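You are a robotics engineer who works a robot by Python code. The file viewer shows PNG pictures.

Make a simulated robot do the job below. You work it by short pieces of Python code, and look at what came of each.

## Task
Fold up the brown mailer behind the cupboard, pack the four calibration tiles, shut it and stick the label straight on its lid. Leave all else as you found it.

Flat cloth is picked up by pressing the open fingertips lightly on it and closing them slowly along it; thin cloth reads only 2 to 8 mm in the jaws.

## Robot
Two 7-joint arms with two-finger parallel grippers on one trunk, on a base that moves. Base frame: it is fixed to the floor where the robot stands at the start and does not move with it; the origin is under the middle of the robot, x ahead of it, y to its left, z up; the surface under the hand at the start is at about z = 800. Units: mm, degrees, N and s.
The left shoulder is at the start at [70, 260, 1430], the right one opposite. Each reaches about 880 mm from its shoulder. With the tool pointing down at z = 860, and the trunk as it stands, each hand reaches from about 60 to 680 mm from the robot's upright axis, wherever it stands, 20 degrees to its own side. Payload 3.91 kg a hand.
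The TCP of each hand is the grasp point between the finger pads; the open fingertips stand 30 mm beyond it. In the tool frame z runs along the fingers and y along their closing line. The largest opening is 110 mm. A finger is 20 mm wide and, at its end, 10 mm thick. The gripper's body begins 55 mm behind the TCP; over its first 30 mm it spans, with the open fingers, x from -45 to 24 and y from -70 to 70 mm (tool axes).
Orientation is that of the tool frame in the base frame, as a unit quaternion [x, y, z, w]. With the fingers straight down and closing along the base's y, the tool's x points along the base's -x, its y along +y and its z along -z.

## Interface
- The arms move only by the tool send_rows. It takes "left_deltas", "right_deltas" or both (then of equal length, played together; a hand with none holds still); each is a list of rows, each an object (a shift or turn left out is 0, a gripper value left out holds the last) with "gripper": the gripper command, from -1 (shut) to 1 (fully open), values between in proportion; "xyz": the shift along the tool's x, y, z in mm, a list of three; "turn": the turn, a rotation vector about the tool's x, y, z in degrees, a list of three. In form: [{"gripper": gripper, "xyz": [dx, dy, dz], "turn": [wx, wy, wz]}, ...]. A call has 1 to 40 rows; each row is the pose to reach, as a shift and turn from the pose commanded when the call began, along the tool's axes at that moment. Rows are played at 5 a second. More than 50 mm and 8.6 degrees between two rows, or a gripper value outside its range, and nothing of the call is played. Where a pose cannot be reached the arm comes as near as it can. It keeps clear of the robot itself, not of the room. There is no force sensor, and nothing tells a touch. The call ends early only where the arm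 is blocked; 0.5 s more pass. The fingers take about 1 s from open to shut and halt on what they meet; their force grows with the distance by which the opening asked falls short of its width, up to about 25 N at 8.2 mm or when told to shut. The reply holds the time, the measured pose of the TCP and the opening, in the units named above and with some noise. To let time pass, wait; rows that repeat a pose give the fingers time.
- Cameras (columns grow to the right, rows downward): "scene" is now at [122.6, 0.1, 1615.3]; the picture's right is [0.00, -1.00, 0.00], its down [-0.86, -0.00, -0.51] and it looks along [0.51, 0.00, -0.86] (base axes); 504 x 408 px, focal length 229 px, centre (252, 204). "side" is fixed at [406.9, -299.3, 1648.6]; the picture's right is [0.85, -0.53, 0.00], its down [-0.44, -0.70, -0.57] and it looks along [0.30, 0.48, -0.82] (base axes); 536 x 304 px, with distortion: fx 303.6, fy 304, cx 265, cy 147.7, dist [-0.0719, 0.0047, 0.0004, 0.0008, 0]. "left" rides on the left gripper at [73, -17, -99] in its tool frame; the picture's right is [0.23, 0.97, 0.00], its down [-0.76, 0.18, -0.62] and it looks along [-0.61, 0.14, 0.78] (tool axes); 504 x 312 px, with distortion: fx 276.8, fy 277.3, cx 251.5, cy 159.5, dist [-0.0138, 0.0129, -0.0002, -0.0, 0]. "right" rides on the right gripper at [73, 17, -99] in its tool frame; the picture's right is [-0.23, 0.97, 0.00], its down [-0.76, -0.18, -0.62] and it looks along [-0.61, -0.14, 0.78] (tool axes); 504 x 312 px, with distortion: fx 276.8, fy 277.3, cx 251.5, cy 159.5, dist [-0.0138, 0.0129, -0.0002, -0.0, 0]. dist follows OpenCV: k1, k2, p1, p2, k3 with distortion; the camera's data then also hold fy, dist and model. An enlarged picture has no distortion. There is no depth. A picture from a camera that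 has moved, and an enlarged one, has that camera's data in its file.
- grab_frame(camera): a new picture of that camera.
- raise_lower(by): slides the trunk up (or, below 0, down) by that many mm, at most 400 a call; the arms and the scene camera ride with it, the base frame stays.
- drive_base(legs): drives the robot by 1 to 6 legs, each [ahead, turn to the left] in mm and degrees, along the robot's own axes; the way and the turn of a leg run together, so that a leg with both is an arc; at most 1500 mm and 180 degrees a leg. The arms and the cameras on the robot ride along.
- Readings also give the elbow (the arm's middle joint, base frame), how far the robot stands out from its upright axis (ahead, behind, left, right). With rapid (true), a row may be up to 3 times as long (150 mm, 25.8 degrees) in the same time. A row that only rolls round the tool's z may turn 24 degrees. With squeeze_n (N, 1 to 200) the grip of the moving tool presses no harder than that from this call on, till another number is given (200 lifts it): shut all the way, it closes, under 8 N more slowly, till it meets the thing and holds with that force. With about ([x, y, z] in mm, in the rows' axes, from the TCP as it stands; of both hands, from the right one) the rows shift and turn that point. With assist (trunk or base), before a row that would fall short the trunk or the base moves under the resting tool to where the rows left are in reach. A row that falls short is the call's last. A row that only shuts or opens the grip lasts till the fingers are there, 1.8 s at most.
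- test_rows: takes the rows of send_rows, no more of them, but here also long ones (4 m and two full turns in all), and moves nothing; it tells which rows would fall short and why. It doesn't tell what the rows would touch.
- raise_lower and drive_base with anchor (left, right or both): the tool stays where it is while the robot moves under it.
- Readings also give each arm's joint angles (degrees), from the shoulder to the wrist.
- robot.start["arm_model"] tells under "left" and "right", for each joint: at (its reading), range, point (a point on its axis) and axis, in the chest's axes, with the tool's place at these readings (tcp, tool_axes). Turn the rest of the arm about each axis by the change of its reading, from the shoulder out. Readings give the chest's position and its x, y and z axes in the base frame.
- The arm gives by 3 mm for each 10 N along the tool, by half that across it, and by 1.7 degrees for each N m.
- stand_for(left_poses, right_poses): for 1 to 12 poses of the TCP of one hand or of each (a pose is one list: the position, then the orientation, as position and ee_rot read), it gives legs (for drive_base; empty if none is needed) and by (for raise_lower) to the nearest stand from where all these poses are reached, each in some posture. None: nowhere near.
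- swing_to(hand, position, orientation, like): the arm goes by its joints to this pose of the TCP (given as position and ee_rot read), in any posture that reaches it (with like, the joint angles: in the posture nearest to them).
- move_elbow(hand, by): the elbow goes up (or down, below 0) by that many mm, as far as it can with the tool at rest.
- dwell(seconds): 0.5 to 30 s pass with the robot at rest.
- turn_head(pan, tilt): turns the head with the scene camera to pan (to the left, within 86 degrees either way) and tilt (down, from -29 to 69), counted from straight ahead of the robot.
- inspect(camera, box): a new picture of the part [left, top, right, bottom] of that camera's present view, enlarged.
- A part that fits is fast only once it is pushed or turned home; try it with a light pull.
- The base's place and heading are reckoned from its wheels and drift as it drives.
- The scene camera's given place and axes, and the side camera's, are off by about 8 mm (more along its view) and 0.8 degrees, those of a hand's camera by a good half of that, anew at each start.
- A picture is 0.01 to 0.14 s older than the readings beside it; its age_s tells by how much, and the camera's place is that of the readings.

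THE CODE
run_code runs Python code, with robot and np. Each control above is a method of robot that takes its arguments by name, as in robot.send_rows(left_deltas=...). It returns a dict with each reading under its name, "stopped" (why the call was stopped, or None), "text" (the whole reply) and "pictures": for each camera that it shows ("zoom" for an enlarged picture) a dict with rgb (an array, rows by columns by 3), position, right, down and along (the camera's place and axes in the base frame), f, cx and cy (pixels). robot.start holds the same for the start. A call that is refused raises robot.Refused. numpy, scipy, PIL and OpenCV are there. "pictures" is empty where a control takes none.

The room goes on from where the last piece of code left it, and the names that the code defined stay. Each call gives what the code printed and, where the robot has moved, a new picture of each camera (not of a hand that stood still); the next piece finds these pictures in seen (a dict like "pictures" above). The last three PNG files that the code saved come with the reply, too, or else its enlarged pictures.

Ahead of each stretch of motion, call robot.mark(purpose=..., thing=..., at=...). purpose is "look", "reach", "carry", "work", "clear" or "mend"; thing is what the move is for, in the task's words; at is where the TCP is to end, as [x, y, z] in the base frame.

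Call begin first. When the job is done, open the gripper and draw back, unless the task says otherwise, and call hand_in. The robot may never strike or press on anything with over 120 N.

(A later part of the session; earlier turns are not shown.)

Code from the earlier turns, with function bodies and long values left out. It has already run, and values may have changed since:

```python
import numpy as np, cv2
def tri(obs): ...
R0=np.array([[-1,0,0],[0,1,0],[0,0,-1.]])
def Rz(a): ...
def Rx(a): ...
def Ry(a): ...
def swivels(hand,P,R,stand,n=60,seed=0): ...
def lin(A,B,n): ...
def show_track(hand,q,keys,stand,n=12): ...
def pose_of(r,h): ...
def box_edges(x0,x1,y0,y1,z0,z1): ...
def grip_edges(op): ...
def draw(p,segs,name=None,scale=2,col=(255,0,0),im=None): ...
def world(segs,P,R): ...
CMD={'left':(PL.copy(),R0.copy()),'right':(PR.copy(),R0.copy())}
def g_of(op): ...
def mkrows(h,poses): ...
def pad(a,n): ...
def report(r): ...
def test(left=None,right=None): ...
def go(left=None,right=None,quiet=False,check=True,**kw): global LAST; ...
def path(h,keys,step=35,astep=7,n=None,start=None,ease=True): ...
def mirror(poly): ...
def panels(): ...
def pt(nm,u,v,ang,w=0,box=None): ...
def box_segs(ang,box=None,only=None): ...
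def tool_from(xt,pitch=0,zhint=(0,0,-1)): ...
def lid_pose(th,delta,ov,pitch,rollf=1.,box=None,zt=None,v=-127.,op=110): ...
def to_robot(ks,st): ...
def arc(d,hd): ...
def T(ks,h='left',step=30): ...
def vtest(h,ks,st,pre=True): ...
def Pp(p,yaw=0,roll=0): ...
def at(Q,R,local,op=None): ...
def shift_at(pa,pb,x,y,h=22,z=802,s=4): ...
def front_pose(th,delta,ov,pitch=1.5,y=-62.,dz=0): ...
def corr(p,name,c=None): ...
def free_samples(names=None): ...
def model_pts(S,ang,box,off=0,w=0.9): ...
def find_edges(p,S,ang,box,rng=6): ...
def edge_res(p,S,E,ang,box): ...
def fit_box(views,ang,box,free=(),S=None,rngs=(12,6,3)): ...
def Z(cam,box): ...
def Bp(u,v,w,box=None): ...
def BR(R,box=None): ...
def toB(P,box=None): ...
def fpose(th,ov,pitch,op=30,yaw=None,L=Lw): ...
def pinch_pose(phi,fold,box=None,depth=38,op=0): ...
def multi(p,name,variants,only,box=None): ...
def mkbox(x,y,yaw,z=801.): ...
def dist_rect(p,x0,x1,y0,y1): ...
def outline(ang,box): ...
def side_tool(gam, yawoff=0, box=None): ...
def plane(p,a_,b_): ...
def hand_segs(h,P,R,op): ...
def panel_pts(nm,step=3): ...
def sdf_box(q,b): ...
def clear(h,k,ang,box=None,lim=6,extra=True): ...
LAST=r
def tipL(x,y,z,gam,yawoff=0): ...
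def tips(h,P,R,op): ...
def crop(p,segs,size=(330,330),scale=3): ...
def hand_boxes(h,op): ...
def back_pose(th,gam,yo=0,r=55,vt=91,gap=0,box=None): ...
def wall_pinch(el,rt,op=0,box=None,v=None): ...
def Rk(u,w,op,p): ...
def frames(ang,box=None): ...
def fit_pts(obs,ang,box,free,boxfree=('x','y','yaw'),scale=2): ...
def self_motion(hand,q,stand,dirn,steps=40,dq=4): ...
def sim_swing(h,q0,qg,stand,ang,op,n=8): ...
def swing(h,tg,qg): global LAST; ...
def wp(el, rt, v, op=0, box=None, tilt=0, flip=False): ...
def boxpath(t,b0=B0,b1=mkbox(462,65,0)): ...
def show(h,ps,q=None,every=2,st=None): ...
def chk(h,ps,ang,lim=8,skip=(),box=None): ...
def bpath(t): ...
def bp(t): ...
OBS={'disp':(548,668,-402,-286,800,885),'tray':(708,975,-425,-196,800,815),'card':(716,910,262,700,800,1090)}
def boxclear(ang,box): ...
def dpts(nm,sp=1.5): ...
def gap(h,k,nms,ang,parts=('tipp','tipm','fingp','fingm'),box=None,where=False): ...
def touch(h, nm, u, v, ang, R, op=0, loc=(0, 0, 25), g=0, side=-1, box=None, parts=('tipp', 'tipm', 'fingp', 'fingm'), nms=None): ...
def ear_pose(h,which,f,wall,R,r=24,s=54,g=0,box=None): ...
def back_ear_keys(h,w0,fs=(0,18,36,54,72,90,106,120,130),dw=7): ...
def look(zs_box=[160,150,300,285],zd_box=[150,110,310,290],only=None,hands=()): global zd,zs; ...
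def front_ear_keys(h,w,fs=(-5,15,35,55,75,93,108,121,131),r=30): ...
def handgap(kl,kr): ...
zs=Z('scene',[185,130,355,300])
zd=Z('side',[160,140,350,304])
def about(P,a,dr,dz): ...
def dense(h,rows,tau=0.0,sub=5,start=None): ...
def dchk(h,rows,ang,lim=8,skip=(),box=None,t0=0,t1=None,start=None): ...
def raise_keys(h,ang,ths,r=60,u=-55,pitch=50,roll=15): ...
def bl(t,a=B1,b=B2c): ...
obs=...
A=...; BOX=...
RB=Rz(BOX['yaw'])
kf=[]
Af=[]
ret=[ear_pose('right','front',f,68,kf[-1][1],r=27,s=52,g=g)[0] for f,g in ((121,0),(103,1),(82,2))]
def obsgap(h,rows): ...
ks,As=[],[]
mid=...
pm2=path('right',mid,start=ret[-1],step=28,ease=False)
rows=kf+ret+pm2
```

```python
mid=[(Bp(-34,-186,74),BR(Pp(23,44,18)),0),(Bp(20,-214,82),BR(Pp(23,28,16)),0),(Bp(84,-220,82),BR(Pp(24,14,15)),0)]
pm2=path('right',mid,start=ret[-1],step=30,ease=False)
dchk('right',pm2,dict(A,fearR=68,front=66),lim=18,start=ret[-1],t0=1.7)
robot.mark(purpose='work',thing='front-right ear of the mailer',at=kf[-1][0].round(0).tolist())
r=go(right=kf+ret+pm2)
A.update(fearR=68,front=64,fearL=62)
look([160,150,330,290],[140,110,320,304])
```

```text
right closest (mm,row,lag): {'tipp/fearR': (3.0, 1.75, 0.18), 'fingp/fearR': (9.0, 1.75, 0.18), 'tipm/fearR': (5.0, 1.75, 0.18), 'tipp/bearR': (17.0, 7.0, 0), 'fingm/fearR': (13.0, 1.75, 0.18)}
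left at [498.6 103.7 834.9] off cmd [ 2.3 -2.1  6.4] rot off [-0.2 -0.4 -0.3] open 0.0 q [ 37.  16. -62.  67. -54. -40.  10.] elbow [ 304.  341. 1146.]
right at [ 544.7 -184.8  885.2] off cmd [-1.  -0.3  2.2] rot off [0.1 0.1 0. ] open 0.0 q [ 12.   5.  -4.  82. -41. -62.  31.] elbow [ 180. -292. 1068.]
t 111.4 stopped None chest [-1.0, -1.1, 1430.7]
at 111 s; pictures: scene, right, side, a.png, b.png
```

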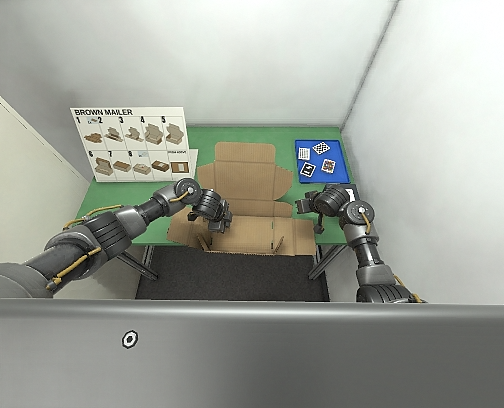

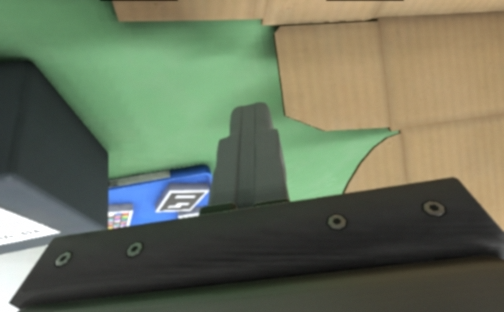

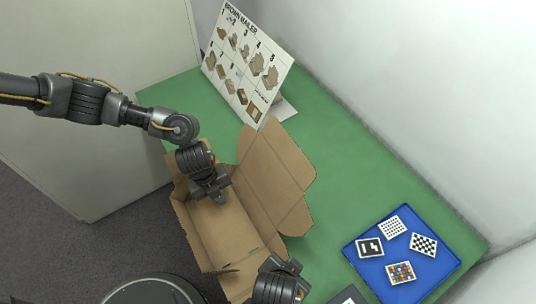

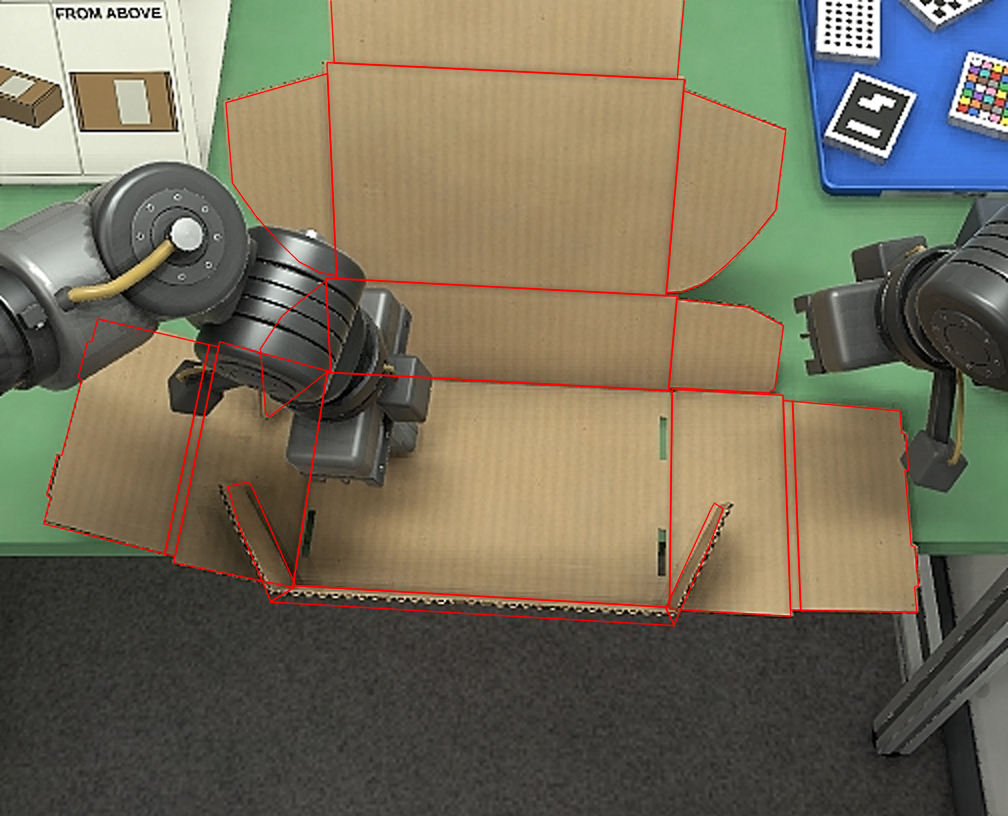

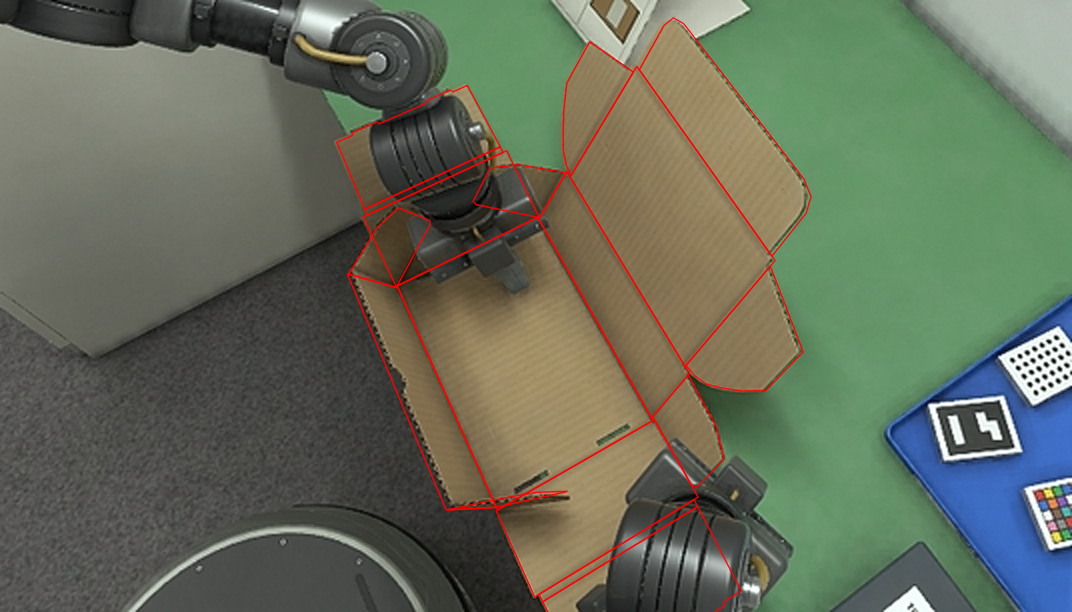

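```python
A.update(front=67,fearR=63,fearL=58)
ks,As=[],[]
for f in (0,16,33,50,68,86,103,119,132):
    R=BR(Pp(np.interp(f,[0,54,132],[24,17,15]),np.interp(f,[0,132],[12,0]),np.interp(f,[0,70],[16,21])))
    k,a,nm=ear_pose('right','back',f,59+np.interp(f,[0,40,130],[0,4,8]),R,r=np.interp(f,[0,33,70],[55,41,24]),s=np.interp(f,[0,33,70],[54,50,51])); ks.append(k); As.append(a)
    w=gap('right',k,[nm],a,where=True); print(f,toB(k[0]).round(0),'r,s',(w[2]*[1,-1]-[76.5,116.8]).round(0),w[3],w[4].round(0),[c for c in clear('right',k,a,lim=12) if not (nm in c and c.startswith(('tip','fing')))])
pre=[(ks[0][0]+RB@[6,-40,18],ks[0][1],0),(ks[0][0]+RB@[14,-20,8],ks[0][1],0),(ks[0][0]+RB@[12,-3,2],ks[0][1],0)]
p1=path('right',pre,step=22)
dchk('right',p1,A,lim=18); print(obsgap('right',p1+ks)); print(len(p1),test(right=p1+ks))
```

```text
0 [ 130. -178.   48.] r,s [66. 53.] fingp [ 12.  15. -13.] []
16 [ 110. -185.   53.] r,s [61. 61.] fingp [ 11.  15. -11.] []
33 [  87. -184.   59.] r,s [57. 70.] fingp [ 12.  15. -11.] []
50 [  63. -175.   63.] r,s [47. 72.] fingp [11. 15. -3.] []
68 [  43. -158.   63.] r,s [38. 72.] fingp [ 9. 15.  2.] []
86 [  35. -141.   65.] r,s [28. 44.] tipp [-8. 11. 31.] []
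103 [  32. -128.   66.] r,s [30. 47.] tipp [-10.  11.  30.] []
119 [  32. -114.   65.] r,s [30. 50.] tipp [-10.  11.  30.] []
132 [  36. -103.   63.] r,s [30. 53.] tipp [-10.  11.  30.] []
right closest (mm,row,lag): {'tipp/bearR': (14.0, 0.75, 0), 'house/flapR': (8.0, 6.0, 0), 'sidebox/flapR': (8.0, 6.0, 0), 'fingp/bearR': (12.0, 6.0, 0), 'mountp/flapR': (14.0, 6.0, 0), 'fingp/flapR': (16.0, 6.0, 0)}
{'disp': (34, 'house'), 'tray': (86, 'tipm'), 'card': (360, 'house'), 'label': (48, 'house')}
6 every row is in reach
at 111 s; pictures: scene, side
```

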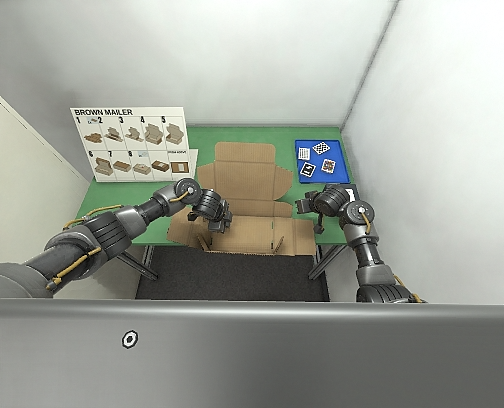

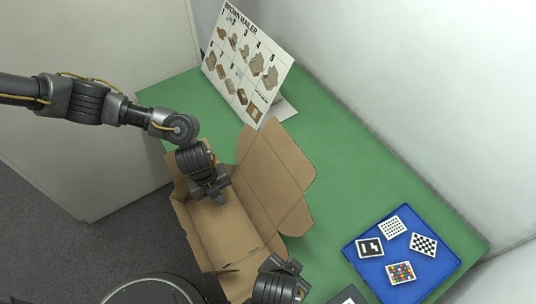

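```python
robot.mark(purpose='work',thing='back-right ear of the mailer',at=ks[-1][0].round(0).tolist())
r=go(right=p1+ks[:6])
A.update(bearR=86,back=66)
look([160,150,330,290],[140,110,320,304])
```

```text
left at [498.  104.9 834.1] off cmd [ 1.7 -0.9  5.6] rot off [-0.1 -0.4 -0.5] open 0.0 q [ 37.  16. -62.  67. -54. -40.  10.] elbow [ 304.  341. 1146.]
right at [ 500.2 -104.5  868.9] off cmd [-0.1 -0.9  2.6] rot off [-0.1  0.1  0.1] open 0.0 q [  9.  -5.   0.  81. -44. -68.  39.] elbow [ 159. -229. 1062.]
t 114.3 stopped None chest [-1.3, -0.9, 1430.7]
at 114 s; pictures: scene, right, side, a.png, b.png
```

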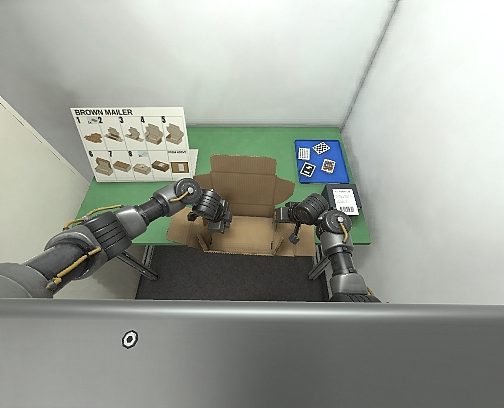

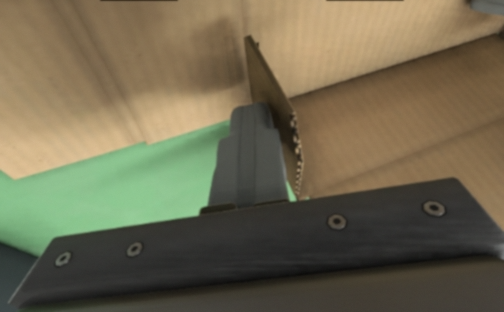

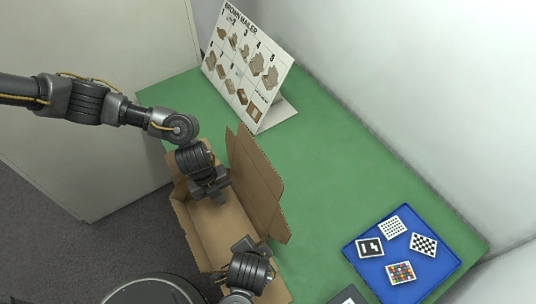

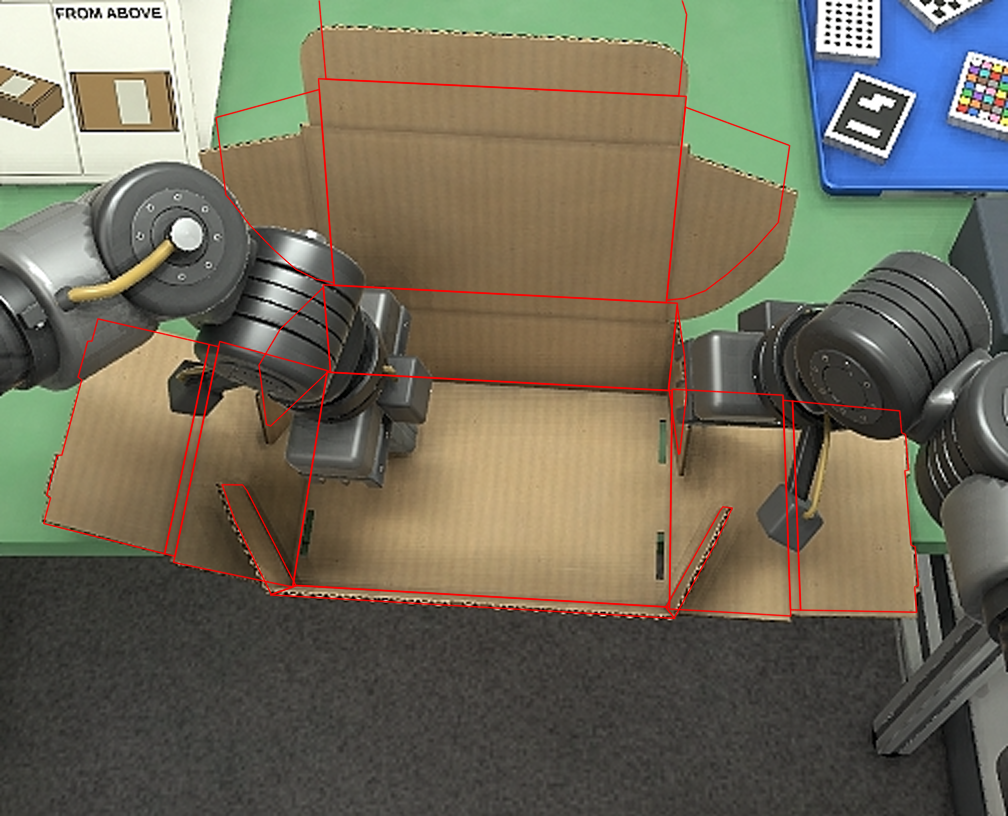

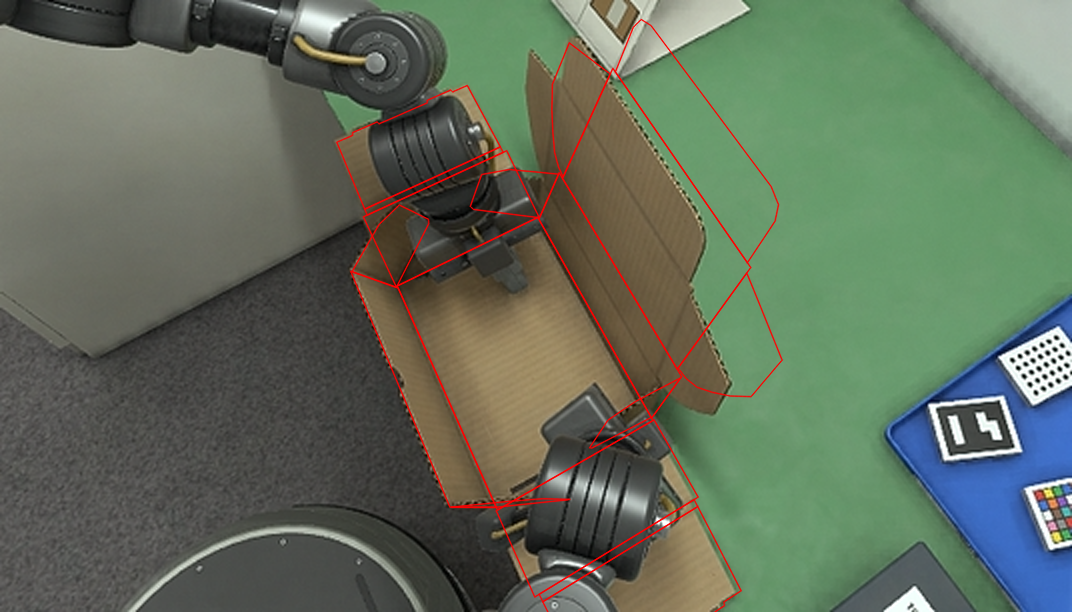

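```python
obs=[(zs,'inL',-70.5,274.5,46,520),(zs,'outL',-77.7,195.3,172,560),(zs,'base',76.5,-119.3,670,393),(zs,'inR',-70.5,-274.5,915,617),(zs,'outR',-77.7,-195.3,790,620),(zs,'lid',298,-109.5,688,146),(zs,'lid',298,109.5,303,125),(zs,'flapL',269,174.3,199,152),(zs,'flapR',269,-174.3,797,192),(zs,'bearR',83,-189,683,474),(zs,'front',-151,116.8,270,592),(zs,'front',-151,-116.8,672,617),(zs,'fearL',-133,189,221,485),(zs,'fearR',-133,-189,730,509),(zs,'bearL',83,189,268,444),
(zd,'inL',-70.5,274.5,337,140),(zd,'inR',70.5,-274.5,737,590),(zd,'flapL',269,174.3,531,50),(zd,'flapR',269,-174.3,731,385)]
A,BOX=fit_pts(obs,dict(A,back=79),BOX,free=('back','lid','front','fearL','fearR','outL','bearR','bearL'),boxfree=('x','y','yaw'))
print(gap('right',pose_of(LAST,'right')+(0,),['bearR'],A,where=True))
RB=Rz(BOX['yaw']); k2=[]
for f,wl,r_,s in ((98,78,33,45),(111,77,30,47),(123,76,28,49),(133,76,27,50)):
    k,a,nm=ear_pose('right','back',f,wl,BR(Pp(15,0,21)),r=r_,s=s); k2.append(k)
print(toB(CMD['right'][0]).round(0),[toB(k[0]).round(0) for k in k2], clear('right',k2[-1],dict(A,bearR=133,back=76),lim=10))
ret=[ear_pose('right','back',f,wl,BR(Pp(15,0,21)),r=r_,s=50,g=0)[0] for f,wl,r_ in ((124,76,27),(108,75,28),(92,74,28),(78,73,28),(67,72,28))]
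A2=dict(A,bearR=66,back=68)
kr,Ar=raise_keys('right',A2,(0,12,26,40,54,66,77,86,91),r=52,pitch=48,roll=6)
for k,a in zip(kr,Ar):
    w=gap('right',k,['outR'],a,where=True); print(a['outR'],toB(k[0]).round(0),k[0].round(0),w[2].round(0),w[3],[c for c in clear('right',k,a,lim=16) if 'table' in c or 'front' in c])
Rr=kr[0][1]
mid=[(Bp(20,-190,68),BR(Pp(20,0,17)),0),(Bp(-60,-196,66),BR(Pp(30,0,11)),0),(Bp(-132,-186,48),BR(Pp(42,0,7)),0),(kr[0][0]+RB@[-44,-2,6],BR(Pp(47,0,6)),0),(kr[0][0]+RB@[-19,0,-13],Rr,0),(kr[0][0]+RB@[-2,0,-9],Rr,0)]
pm=path('right',mid,start=ret[-1],step=32,ease=False)
dchk('right',pm,A2,lim=16,start=ret[-1],t0=1.5)
rows=k2+ret+pm+kr; print(len(rows),test(right=rows)); show('right',rows,every=3)
```

```text
{'x': np.float64(471.2), 'y': np.float64(39.7), 'yaw': np.float64(-3.2), 'back': np.float64(79.4), 'lid': np.float64(-1.7), 'front': np.float64(68.4), 'fearL': np.float64(57.3), 'fearR': np.float64(63.2), 'outL': np.float64(28.5), 'bearR': np.float64(82.6), 'bearL': np.float64(66.4)} res [2. 1. 2. 0. 1. 1. 0. 6. 1. 1. 2. 1. 2. 0. 2. 1. 3. 3. 3.]
(np.float64(-0.946854380870376), 'bearR', array([ 110.5, -165. ]), 'tipp', array([ 7.40210798, 10.00314562, 29.70834937]))
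[  37. -141.   65.] [array([  32., -132.,   64.]), array([  29., -123.,   63.]), array([  29., -112.,   62.]), array([  31., -103.,   60.])] ['tipp/bearR 1', 'tipm/bearR 6']
0 [ -73. -174.  -20.] [ 388. -130.  781.] [ -78. -168.] fingp ['house/front 12', 'tipp/table 16', 'tipm/table 16']
12 [ -73. -181.  -10.] [ 388. -137.  791.] [ -78. -169.] fingp ['house/front 15', 'tipp/table 15', 'tipm/table 15']
26 [ -73. -185.    6.] [ 388. -141.  807.] [ -78. -178.] fingp ['tipp/table 15', 'tipm/table 15']
40 [ -73. -184.   23.] [ 388. -140.  824.] [ -78. -186.] fingp []
54 [ -73. -177.   41.] [ 388. -133.  842.] [ -78. -194.] fingp []
66 [ -73. -165.   54.] [ 389. -121.  855.] [ -74. -195.] fingp []
77 [ -73. -151.   63.] [ 389. -107.  864.] [ -69. -195.] fingp []
86 [ -73. -140.   67.] [390. -96. 868.] [ -66. -195.] fingp ['fingp/front 13']
91 [ -73. -134.   69.] [390. -90. 870.] [ -78. -183.] fingp ['fingp/front 9']
right closest (mm,row,lag): {'fingp/outR': (8.0, 10.0, 0), 'fingm/outR': (8.0, 10.0, 0), 'fingm/rimR': (12.0, 10.0, 0), 'fingm/inR': (15.0, 10.0, 0), 'tipp/bearR': (14.0, 1.5, 0.18), 'tipp/outR': (16.0, 8.25, 0.18), 'tipm/outR': (15.0, 8.25, 0.18)}
28 every row is in reach
   3 [494. -73. 863.] [  8.  -7.  -4.  80. -37. -68.  41.] elb [ 156. -214. 1063.] err 0
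   6 [492. -85. 864.] [  8.  -7.  -1.  82. -39. -69.  41.] elb [ 153. -215. 1062.] err 0
   9 [ 503. -121.  863.] [ 10.  -6.   5.  80. -45. -69.  40.] elb [ 164. -224. 1064.] err 0
   12 [ 428. -153.  868.] [ -7.   7. -16. 101. -17. -62.  35.] elb [  54. -299. 1052.] err 0
   15 [ 331. -140.  852.] [-20.  12. -39. 105.  32. -40.  10.] elb [ -36. -321. 1071.] err 0
   18 [ 357. -129.  773.] [-14.   7. -40.  80.  30. -19.  17.] elb [   1. -286. 1057.] err 0
   21 [ 388. -137.  791.] [-12.   8. -39.  83.  28. -23.  17.] elb [  17. -293. 1055.] err 0
   24 [ 388. -133.  842.] [-14.   9. -39.  95.  32. -31.  11.] elb [   4. -300. 1058.] err 0
   27 [390. -96. 868.] [-13.   4. -42.  98.  38. -34.   4.] elb [   5. -269. 1056.] err 0
   28 [390. -90. 870.] [-13.   4. -42.  98.  39. -34.   3.] elb [   6. -264. 1056.] err 0
at 114 s; pictures: scene, side
```

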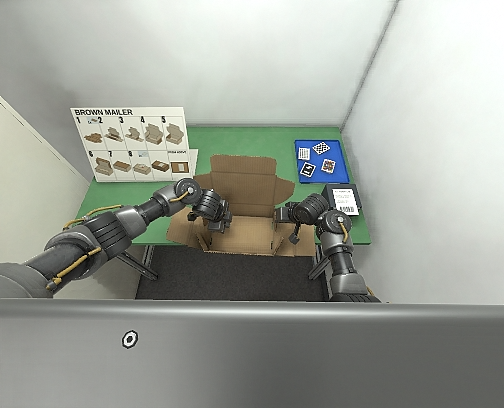

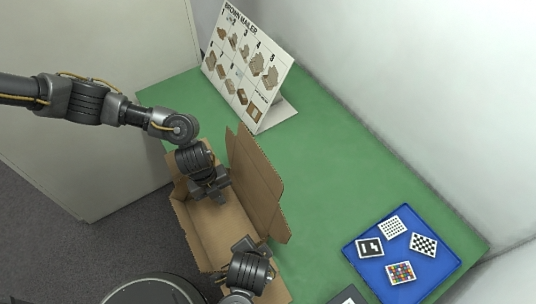

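```python
robot.mark(purpose='work',thing='back-right ear and right side wall of the mailer',at=kr[4][0].round(0).tolist())
r=go(right=k2+ret+pm+kr[:5])
A=dict(A2,outR=54)
look([160,150,330,290],[140,110,320,304])
```

```text
left at [499.  103.8 838.1] off cmd [ 2.7 -2.   9.6] rot off [-0.2 -0.7 -0.3] open 0.0 q [ 37.  16. -62.  68. -54. -41.  11.] elbow [ 307.  340. 1142.]
right at [ 387.6 -133.6  843.2] off cmd [-0.4 -0.8  1.2] rot off [0.  0.2 0. ] open 0.0 q [-14.   9. -39.  95.  31. -32.  11.] elbow [   3. -300. 1057.]
t 119.5 stopped None chest [-2.5, -0.4, 1430.7]
at 120 s; pictures: scene, right, left, side, a.png, b.png
```

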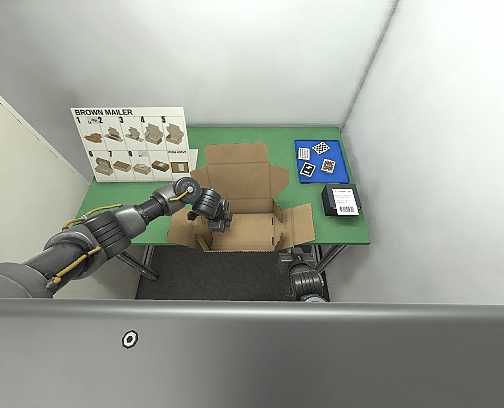

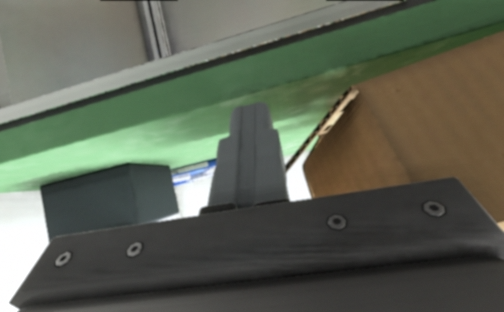

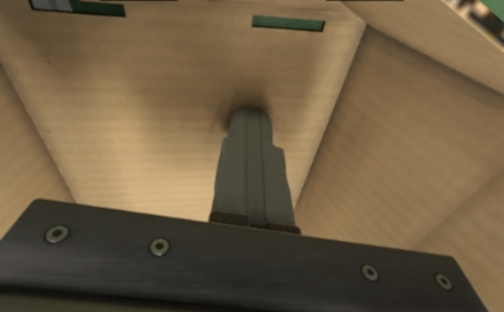

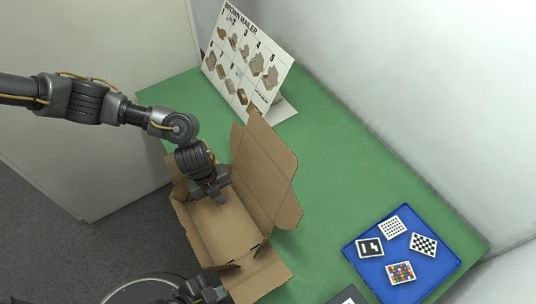

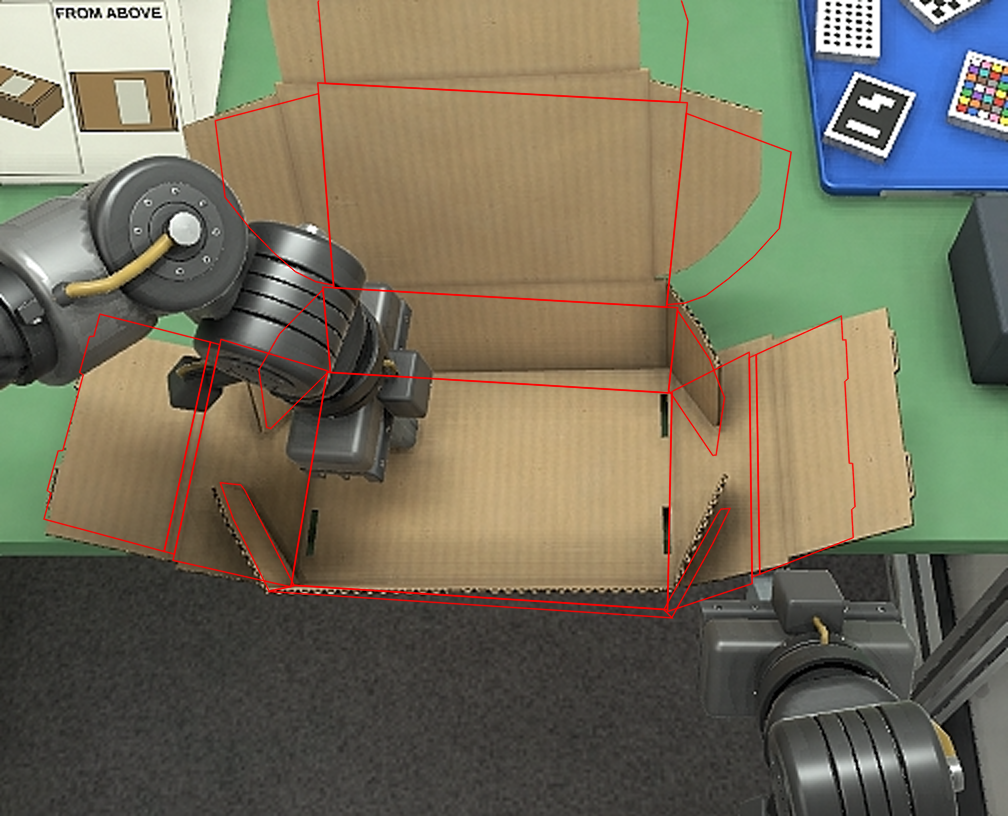

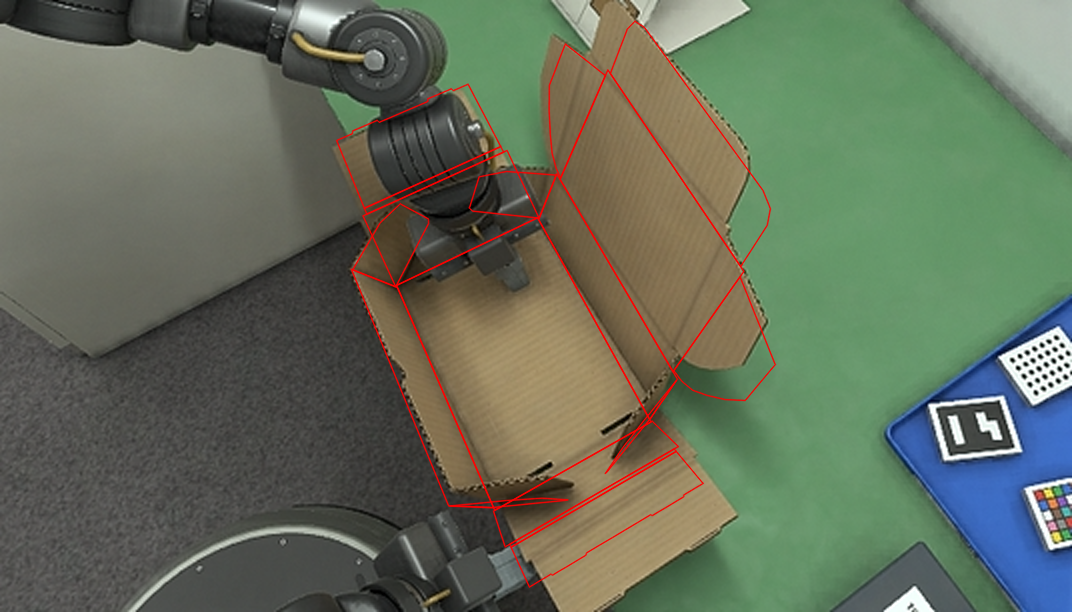

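```python
obs=[(zs,'inL',-70.5,274.5,46,534),(zs,'outL',-77.7,195.3,176,570),(zs,'base',76.5,-119.3,668,368),(zs,'inR',-70.5,-274.5,912,526),(zs,'inR',70.5,-274.5,886,309),(zs,'outR',77.7,-195.3,773,335),(zs,'lid',298,-109.5,650,70),(zs,'lid',298,109.5,275,83),(zs,'flapL',269,174.3,183,126),(zs,'flapR',269,-174.3,762,113),(zs,'bearR',83,-189,718,426),(zs,'front',-151,116.8,268,591),(zs,'front',-151,-116.8,670,590),(zs,'fearL',-133,189,214,487),(zs,'fearR',-133,-189,726,476),(zs,'bearL',83,189,263,432),
(zd,'inL',-70.5,274.5,333,147),(zd,'inR',70.5,-274.5,736,517),(zd,'flapL',269,174.3,555,35),(zd,'flapR',269,-174.3,767,321),(zd,'front',-151,-116.8,452,490),(zd,'bearR',83,-189,613,458)]
a,bx=fit_pts(obs,dict(A,outR=30),dict(BOX,roll=-5,pitch=0),free=('back','lid','front','fearL','fearR','outL','outR','bearR','bearL'),boxfree=('x','y','z','yaw','roll','pitch'))
draw(zs,box_segs(a,bx),'a.png'); draw(zd,box_segs(a,bx),'b.png')
print(gap('right',pose_of(LAST,'right')+(0,),['outR','rimR','inR'],a,box=bx,where=True))
F=frames(a,bx)
for nm,u,v in (('fearR',-79.5,-185),('fearR',-83,-189),('bearR',79,-185),('bearR',83,-189)):
    print(nm,(F['outR'][0].T@(pt(nm,u,v,a,box=bx)-F['outR'][1])).round(1))
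```

```text
{'x': np.float64(474.4), 'y': np.float64(38.4), 'z': np.float64(812.3), 'yaw': np.float64(-1.2), 'roll': np.float64(-5.3), 'pitch': np.float64(-0.1), 'back': np.float64(68.4), 'lid': np.float64(-1.6), 'front': np.float64(69.6), 'fearL': np.float64(56.6), 'fearR': np.float64(63.0), 'outL': np.float64(29.5), 'outR': np.float64(32.1), 'bearR': np.float64(64.5), 'bearL': np.float64(65.9)} res [1. 2. 3. 2. 1. 2. 1. 3. 4. 2. 0. 2. 1. 0. 1. 1. 0. 1. 4. 3. 1. 1.]
(np.float64(-0.3558598435304423), 'outR', array([ -77.7       , -170.19908257]), 'fingp', array([-11.3412737 ,  14.98634842,  -2.06521741]))
fearR [ -20.6 -156.2    5.3]
fearR [ -18.5 -160.1    8.2]
bearR [  20.2 -155.4    6.9]
bearR [  18.3 -159.5   10.3]
at 120 s; pictures: a.png, b.png
```

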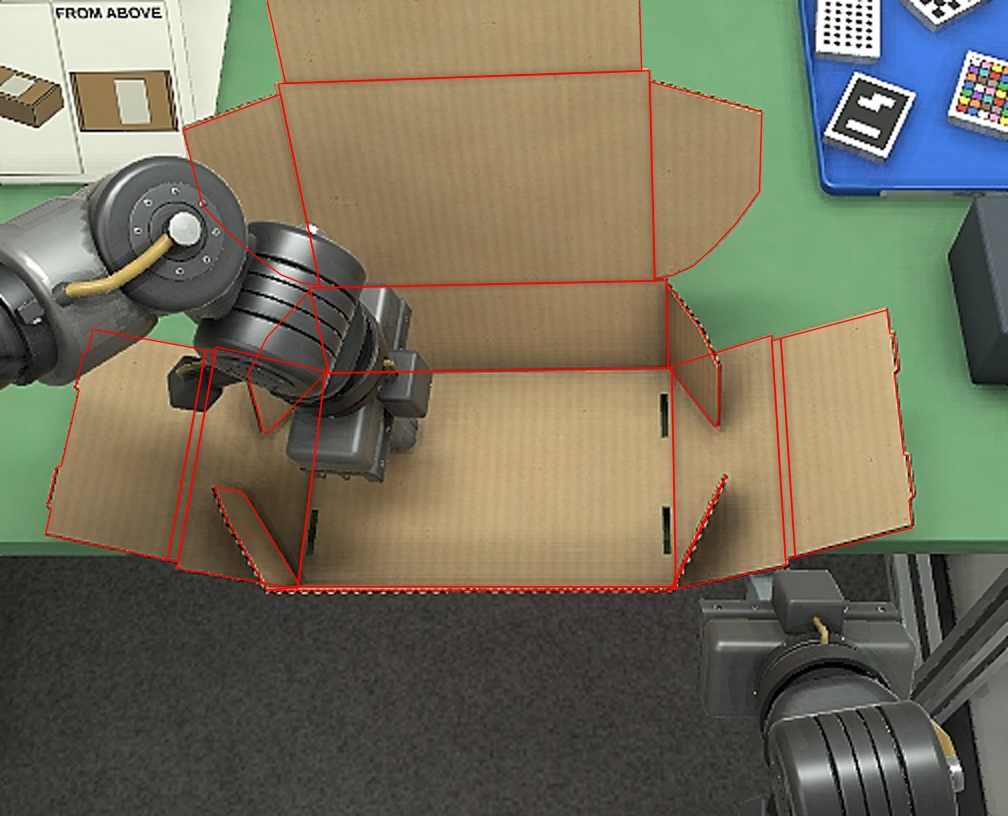

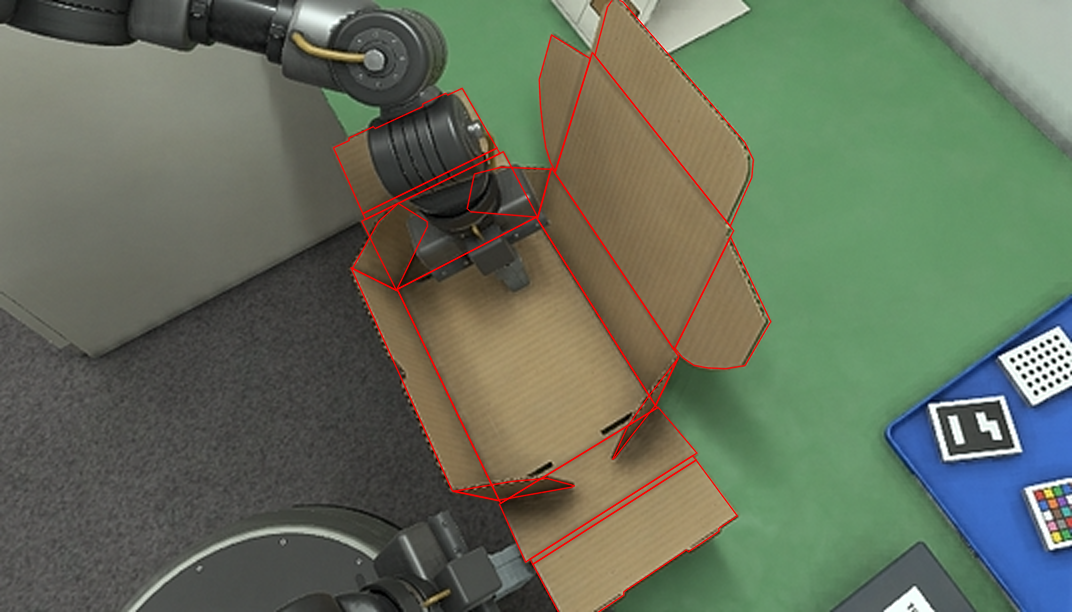

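```python
BOX=mkbox(474.4,38.0,-1.2); A=dict(a)
Rr=CMD['right'][1]; loc=np.array([-11.3,15.0,-2.0])
def arcR(th,r=52,g=0): 
    t=np.radians(th); Q=Bp(-77.7,-119.3-r*np.cos(t),r*np.sin(t)); return at(Q,Rr,loc,0)
print('now',CMD['right'][0].round(1),[ (th,arcR(th)[0].round(0)) for th in (45,55,66,77,88)])
for th in (55,77,88): print(th,gap('right',arcR(th),['outR','rimR'],dict(A,outR=th),where=True))
rows=[arcR(th) for th in (52,56,63,71,79,85,88)]
PL,RL=CMD['left']
robot.mark(purpose='work',thing='right side wall of the mailer',at=rows[-1][0].round(0).tolist())
r=go(right=rows,left=[(PL-[0,0,2],RL,0),(PL-[0,0,4],RL,0)])
A.update(outR=88,fearR=88,bearR=88)
look([160,150,330,290],[140,110,320,304])
```

```text
now [ 388.  -132.8  842. ] [(45, array([ 388., -131.,  827.])), (55, array([ 388., -124.,  833.])), (66, array([ 388., -115.,  838.])), (77, array([ 388., -106.,  841.])), (88, array([388., -96., 842.]))]
55 (np.float64(-0.35441754546997295), 'outR', array([ -77.7       , -171.59357798]), 'fingp', array([-11.48261453,  14.84900097,  -2.17331837]))
77 (np.float64(-0.3869839554573731), 'outR', array([ -77.7       , -170.89633028]), 'fingp', array([-11.00560076,  15.06298819,  -1.73109328]))
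88 (np.float64(-0.6600710738062616), 'outR', array([ -77.7       , -165.31834862]), 'fingp', array([-6.85264053, 14.78992893,  1.99462352]))
left at [499.1 104.7 833.2] off cmd [ 2.8 -1.1  8.7] rot off [-0.1 -0.7 -0.4] open 0.0 q [ 37.  16. -63.  67. -54. -40.  10.] elbow [ 305.  338. 1145.]
right at [388.8 -95.7 842. ] off cmd [ 0.3  0.2 -0.2] rot off [0.3 0.1 0.1] open 0.0 q [-13.   4. -41.  92.  35. -30.   7.] elbow [   7. -267. 1054.]
t 121.3 stopped None chest [-2.3, -0.8, 1430.6]
at 121 s; pictures: scene, right, left, side, a.png, b.png
```

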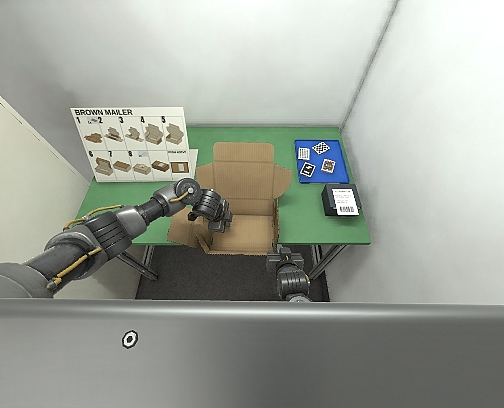

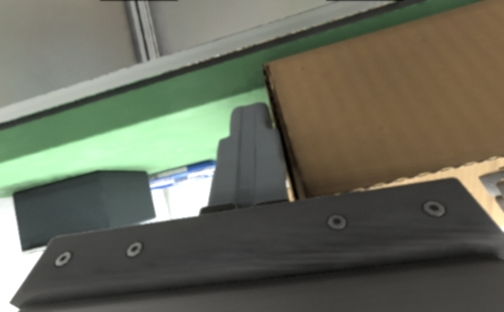

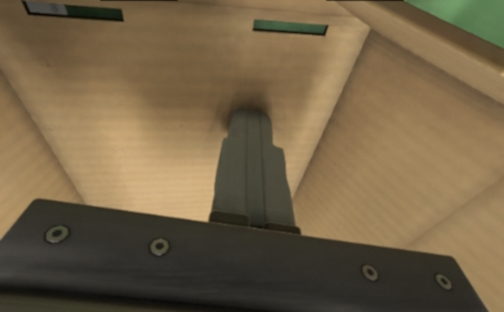

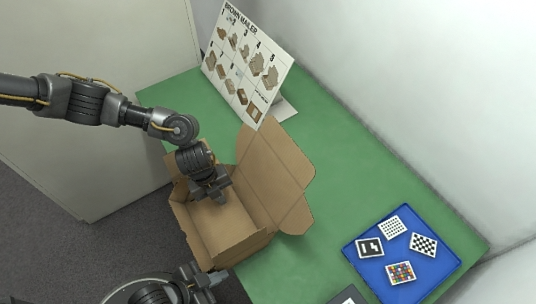

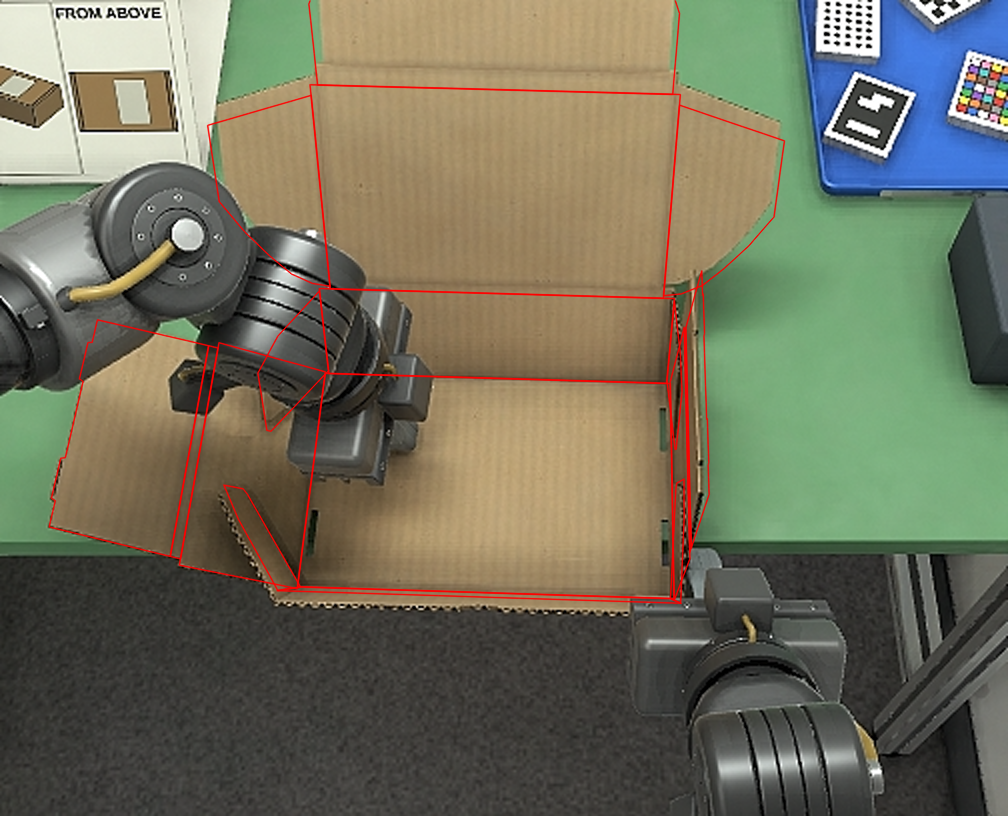

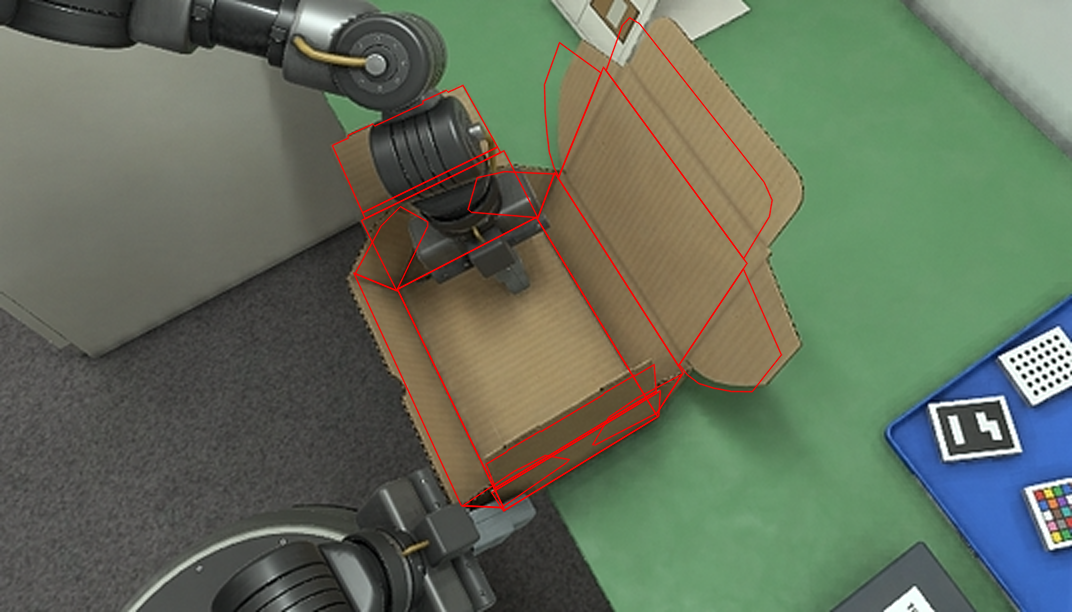

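```python
obs=[(zs,'inL',-70.5,274.5,51,527),(zs,'outL',-77.7,195.3,180,566),(zs,'lid',298,-109.5,677,72),(zs,'lid',298,109.5,313,64),(zs,'flapL',269,174.3,213,103),(zs,'flapR',269,-174.3,780,123),(zs,'front',-151,116.8,276,603),(zs,'fearL',-133,189,221,495),(zs,'bearL',83,189,267,427),(zs,'inR',70.5,-274.5,695,271),(zs,'inR',-70.5,-274.5,700,497),
(zd,'inL',-70.5,274.5,333,146),(zd,'inL',70.5,274.5,463,86),(zd,'flapR',269,-174.3,802,343),(zd,'front',-151,116.8,349,280),(zd,'inR',70.5,-274.5,651,361),(zd,'inR',-70.5,-274.5,485,459)]
A,BOX=fit_pts(obs,dict(A,front=62,back=63),BOX,free=('back','lid','front','fearL','outL','outR','bearL'),boxfree=('x','y','yaw'))
def stick(h,nms,a_list,R_list,k0,op_list=None,parts=('tipp','fingp'),bias=None,box=None,verbose=False):
    # no-slip path: the tool follows the touched panel point; k0 touches at a_list[0]
    k=k0; out=[k0]
    for i in range(1,len(a_list)):
        w=gap(h,k,nms,a_list[i-1],parts,box,where=True); nm,uv,loc=w[1],w[2],np.array(w[4])
        op=k[2] if op_list is None else op_list[i]; loc[1]+=(op-k[2])/2*(1 if w[3].endswith('p') else -1)
        Rf,tf=frames(a_list[i],box)[nm]; db=0 if bias is None else bias[i]-bias[i-1]
        Q=tf+Rf@[uv[0],uv[1]+np.sign(uv[1])*db,0]; k=at(Q,R_list[i],loc,op); n=-Rf[:,2]
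        d=8.
        for it in range(60):
            e=gap(h,(k[0]+n*d,k[1],op),nms,a_list[i],parts,box)
            if e<0.05: break
            d-=e
        k=(k[0]+n*d,k[1],op); out.append(k)
        if verbose: print(nm,uv.round(0),w[3],loc.round(0),round(d,1))
    return out
def side_ang(S,th,phi,base=None,share=0.55):
    a=dict(base or A); a['out'+S]=th; a['rim'+S]=min(phi*share,90+0*phi) if phi>0 else 0; a['in'+S]=phi-a['rim'+S]; return a
def Rroll(rho,p,box=None): return BR(Rx(rho)@Ry(-p)@R0,box)
AU=dict(A,front=90,back=90,lid=0,fearL=90,bearL=90,fearR=90,bearR=90)
st=[(t,0) for t in np.arange(45,90.1,2.5)]+[(90,p) for p in np.arange(5,180.1,5)]
al=[side_ang('R',t,p,AU) for t,p in st]
rho=[np.interp(t+p,[45,90,200,250,270],[18,24,24,8,0]) for t,p in st]; pit=[np.interp(t+p,[45,90,180,270],[42,38,34,30]) for t,p in st]
Rl=[Rroll(r_,p_) for r_,p_ in zip(rho,pit)]
OP=54
k0=touch('right','inR',-34,-(201.7+40),al[0],Rl[0],op=OP,loc=(0,OP/2+5,27),parts=('tipp','fingp'),nms=['inR'])
ks=stick('right',['inR'],al,Rl,k0,bias=[np.interp(t+p,[45,90,130,160,200],[0,-2,-4,-3,1]) for t,p in st])
for (t,p),k,a in list(zip(st,ks,al))[::3]:
    w=gap('right',k,['inR'],a,('tipp','fingp'),where=True)
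    print((t,p),toB(k[0]).round(0),'u,d',w[2][0].round(0),(-w[2][1]-201.7).round(0),w[3],w[4].round(0),'A gap',round(gap('right',k,['outR','rimR','inR'],a,('tipm','fingm')),1),[c for c in clear('right',k,a,lim=6) if not c.startswith(('tip','fing')) or 'table' in c or 'front' in c])
```

```text
{'x': np.float64(474.3), 'y': np.float64(37.9), 'yaw': np.float64(-1.1), 'back': np.float64(64.9), 'lid': np.float64(-8.2), 'front': np.float64(64.1), 'fearL': np.float64(56.6), 'outL': np.float64(30.1), 'outR': np.float64(89.5), 'bearL': np.float64(66.7)} res [1. 1. 2. 5. 6. 2. 1. 0. 1. 1. 4. 2. 1. 2. 2. 1. 1.]
(np.float64(45.0), 0) [ -52. -263.   76.] u,d -66.0 73.0 fingp [ -5.  42. -26.] A gap 67.6 []
(np.float64(52.5), 0) [ -52. -247.   88.] u,d -62.0 73.0 fingp [ -7.  42. -24.] A gap 67.9 []
(np.float64(60.0), 0) [ -53. -229.   98.] u,d -59.0 73.0 fingp [-10.  42. -21.] A gap 68.3 []
(np.float64(67.5), 0) [ -53. -210.  106.] u,d -66.0 73.0 fingp [ -5.  42. -26.] A gap 68.5 []
(np.float64(75.0), 0) [ -53. -194.  111.] u,d -60.0 41.0 fingp [11. 42.  2.] A gap 65.4 []
(np.float64(82.5), 0) [ -53. -179.  112.] u,d -42.0 18.0 tipp [10. 38. 30.] A gap 61.7 []
(np.float64(90.0), 0) [ -52. -166.  112.] u,d -42.0 18.0 tipp [10. 38. 30.] A gap 58.3 []
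(90, np.float64(15.0)) [ -52. -161.  111.] u,d -42.0 17.0 tipp [11. 38. 30.] A gap 53.2 []
(90, np.float64(30.0)) [ -52. -156.  109.] u,d -42.0 15.0 tipp [11. 37. 31.] A gap 48.5 []
(90, np.float64(45.0)) [ -51. -153.  106.] u,d -42.0 15.0 tipp [11. 37. 31.] A gap 44.8 []
(90, np.float64(60.0)) [ -51. -149.  103.] u,d -42.0 15.0 tipp [11. 37. 31.] A gap 41.1 []
(90, np.float64(75.0)) [ -51. -146.  100.] u,d -42.0 6.0 tipp [11. 27. 31.] A gap 38.5 []
(90, np.float64(90.0)) [ -50. -144.   98.] u,d -42.0 8.0 tipp [11. 27. 31.] A gap 36.2 []
(90, np.float64(105.0)) [ -50. -142.   95.] u,d -42.0 9.0 tipp [11. 27. 31.] A gap 34.5 []
(90, np.float64(120.0)) [ -49. -141.   94.] u,d -42.0 9.0 tipp [11. 27. 31.] A gap 35.5 []
(90, np.float64(135.0)) [ -49. -141.   94.] u,d -42.0 9.0 tipp [11. 27. 31.] A gap 38.0 []
(90, np.float64(150.0)) [ -49. -140.   95.] u,d -42.0 8.0 tipp [10. 26. 29.] A gap 40.7 []
(90, np.float64(165.0)) [ -48. -140.   96.] u,d -42.0 8.0 tipp [10. 26. 29.] A gap 43.3 []
(90, np.float64(180.0)) [ -48. -139.   99.] u,d -38.0 5.0 tipp [ 5. 26. 29.] A gap 45.7 []
at 121 s; pictures: none, as the robot has not moved
```

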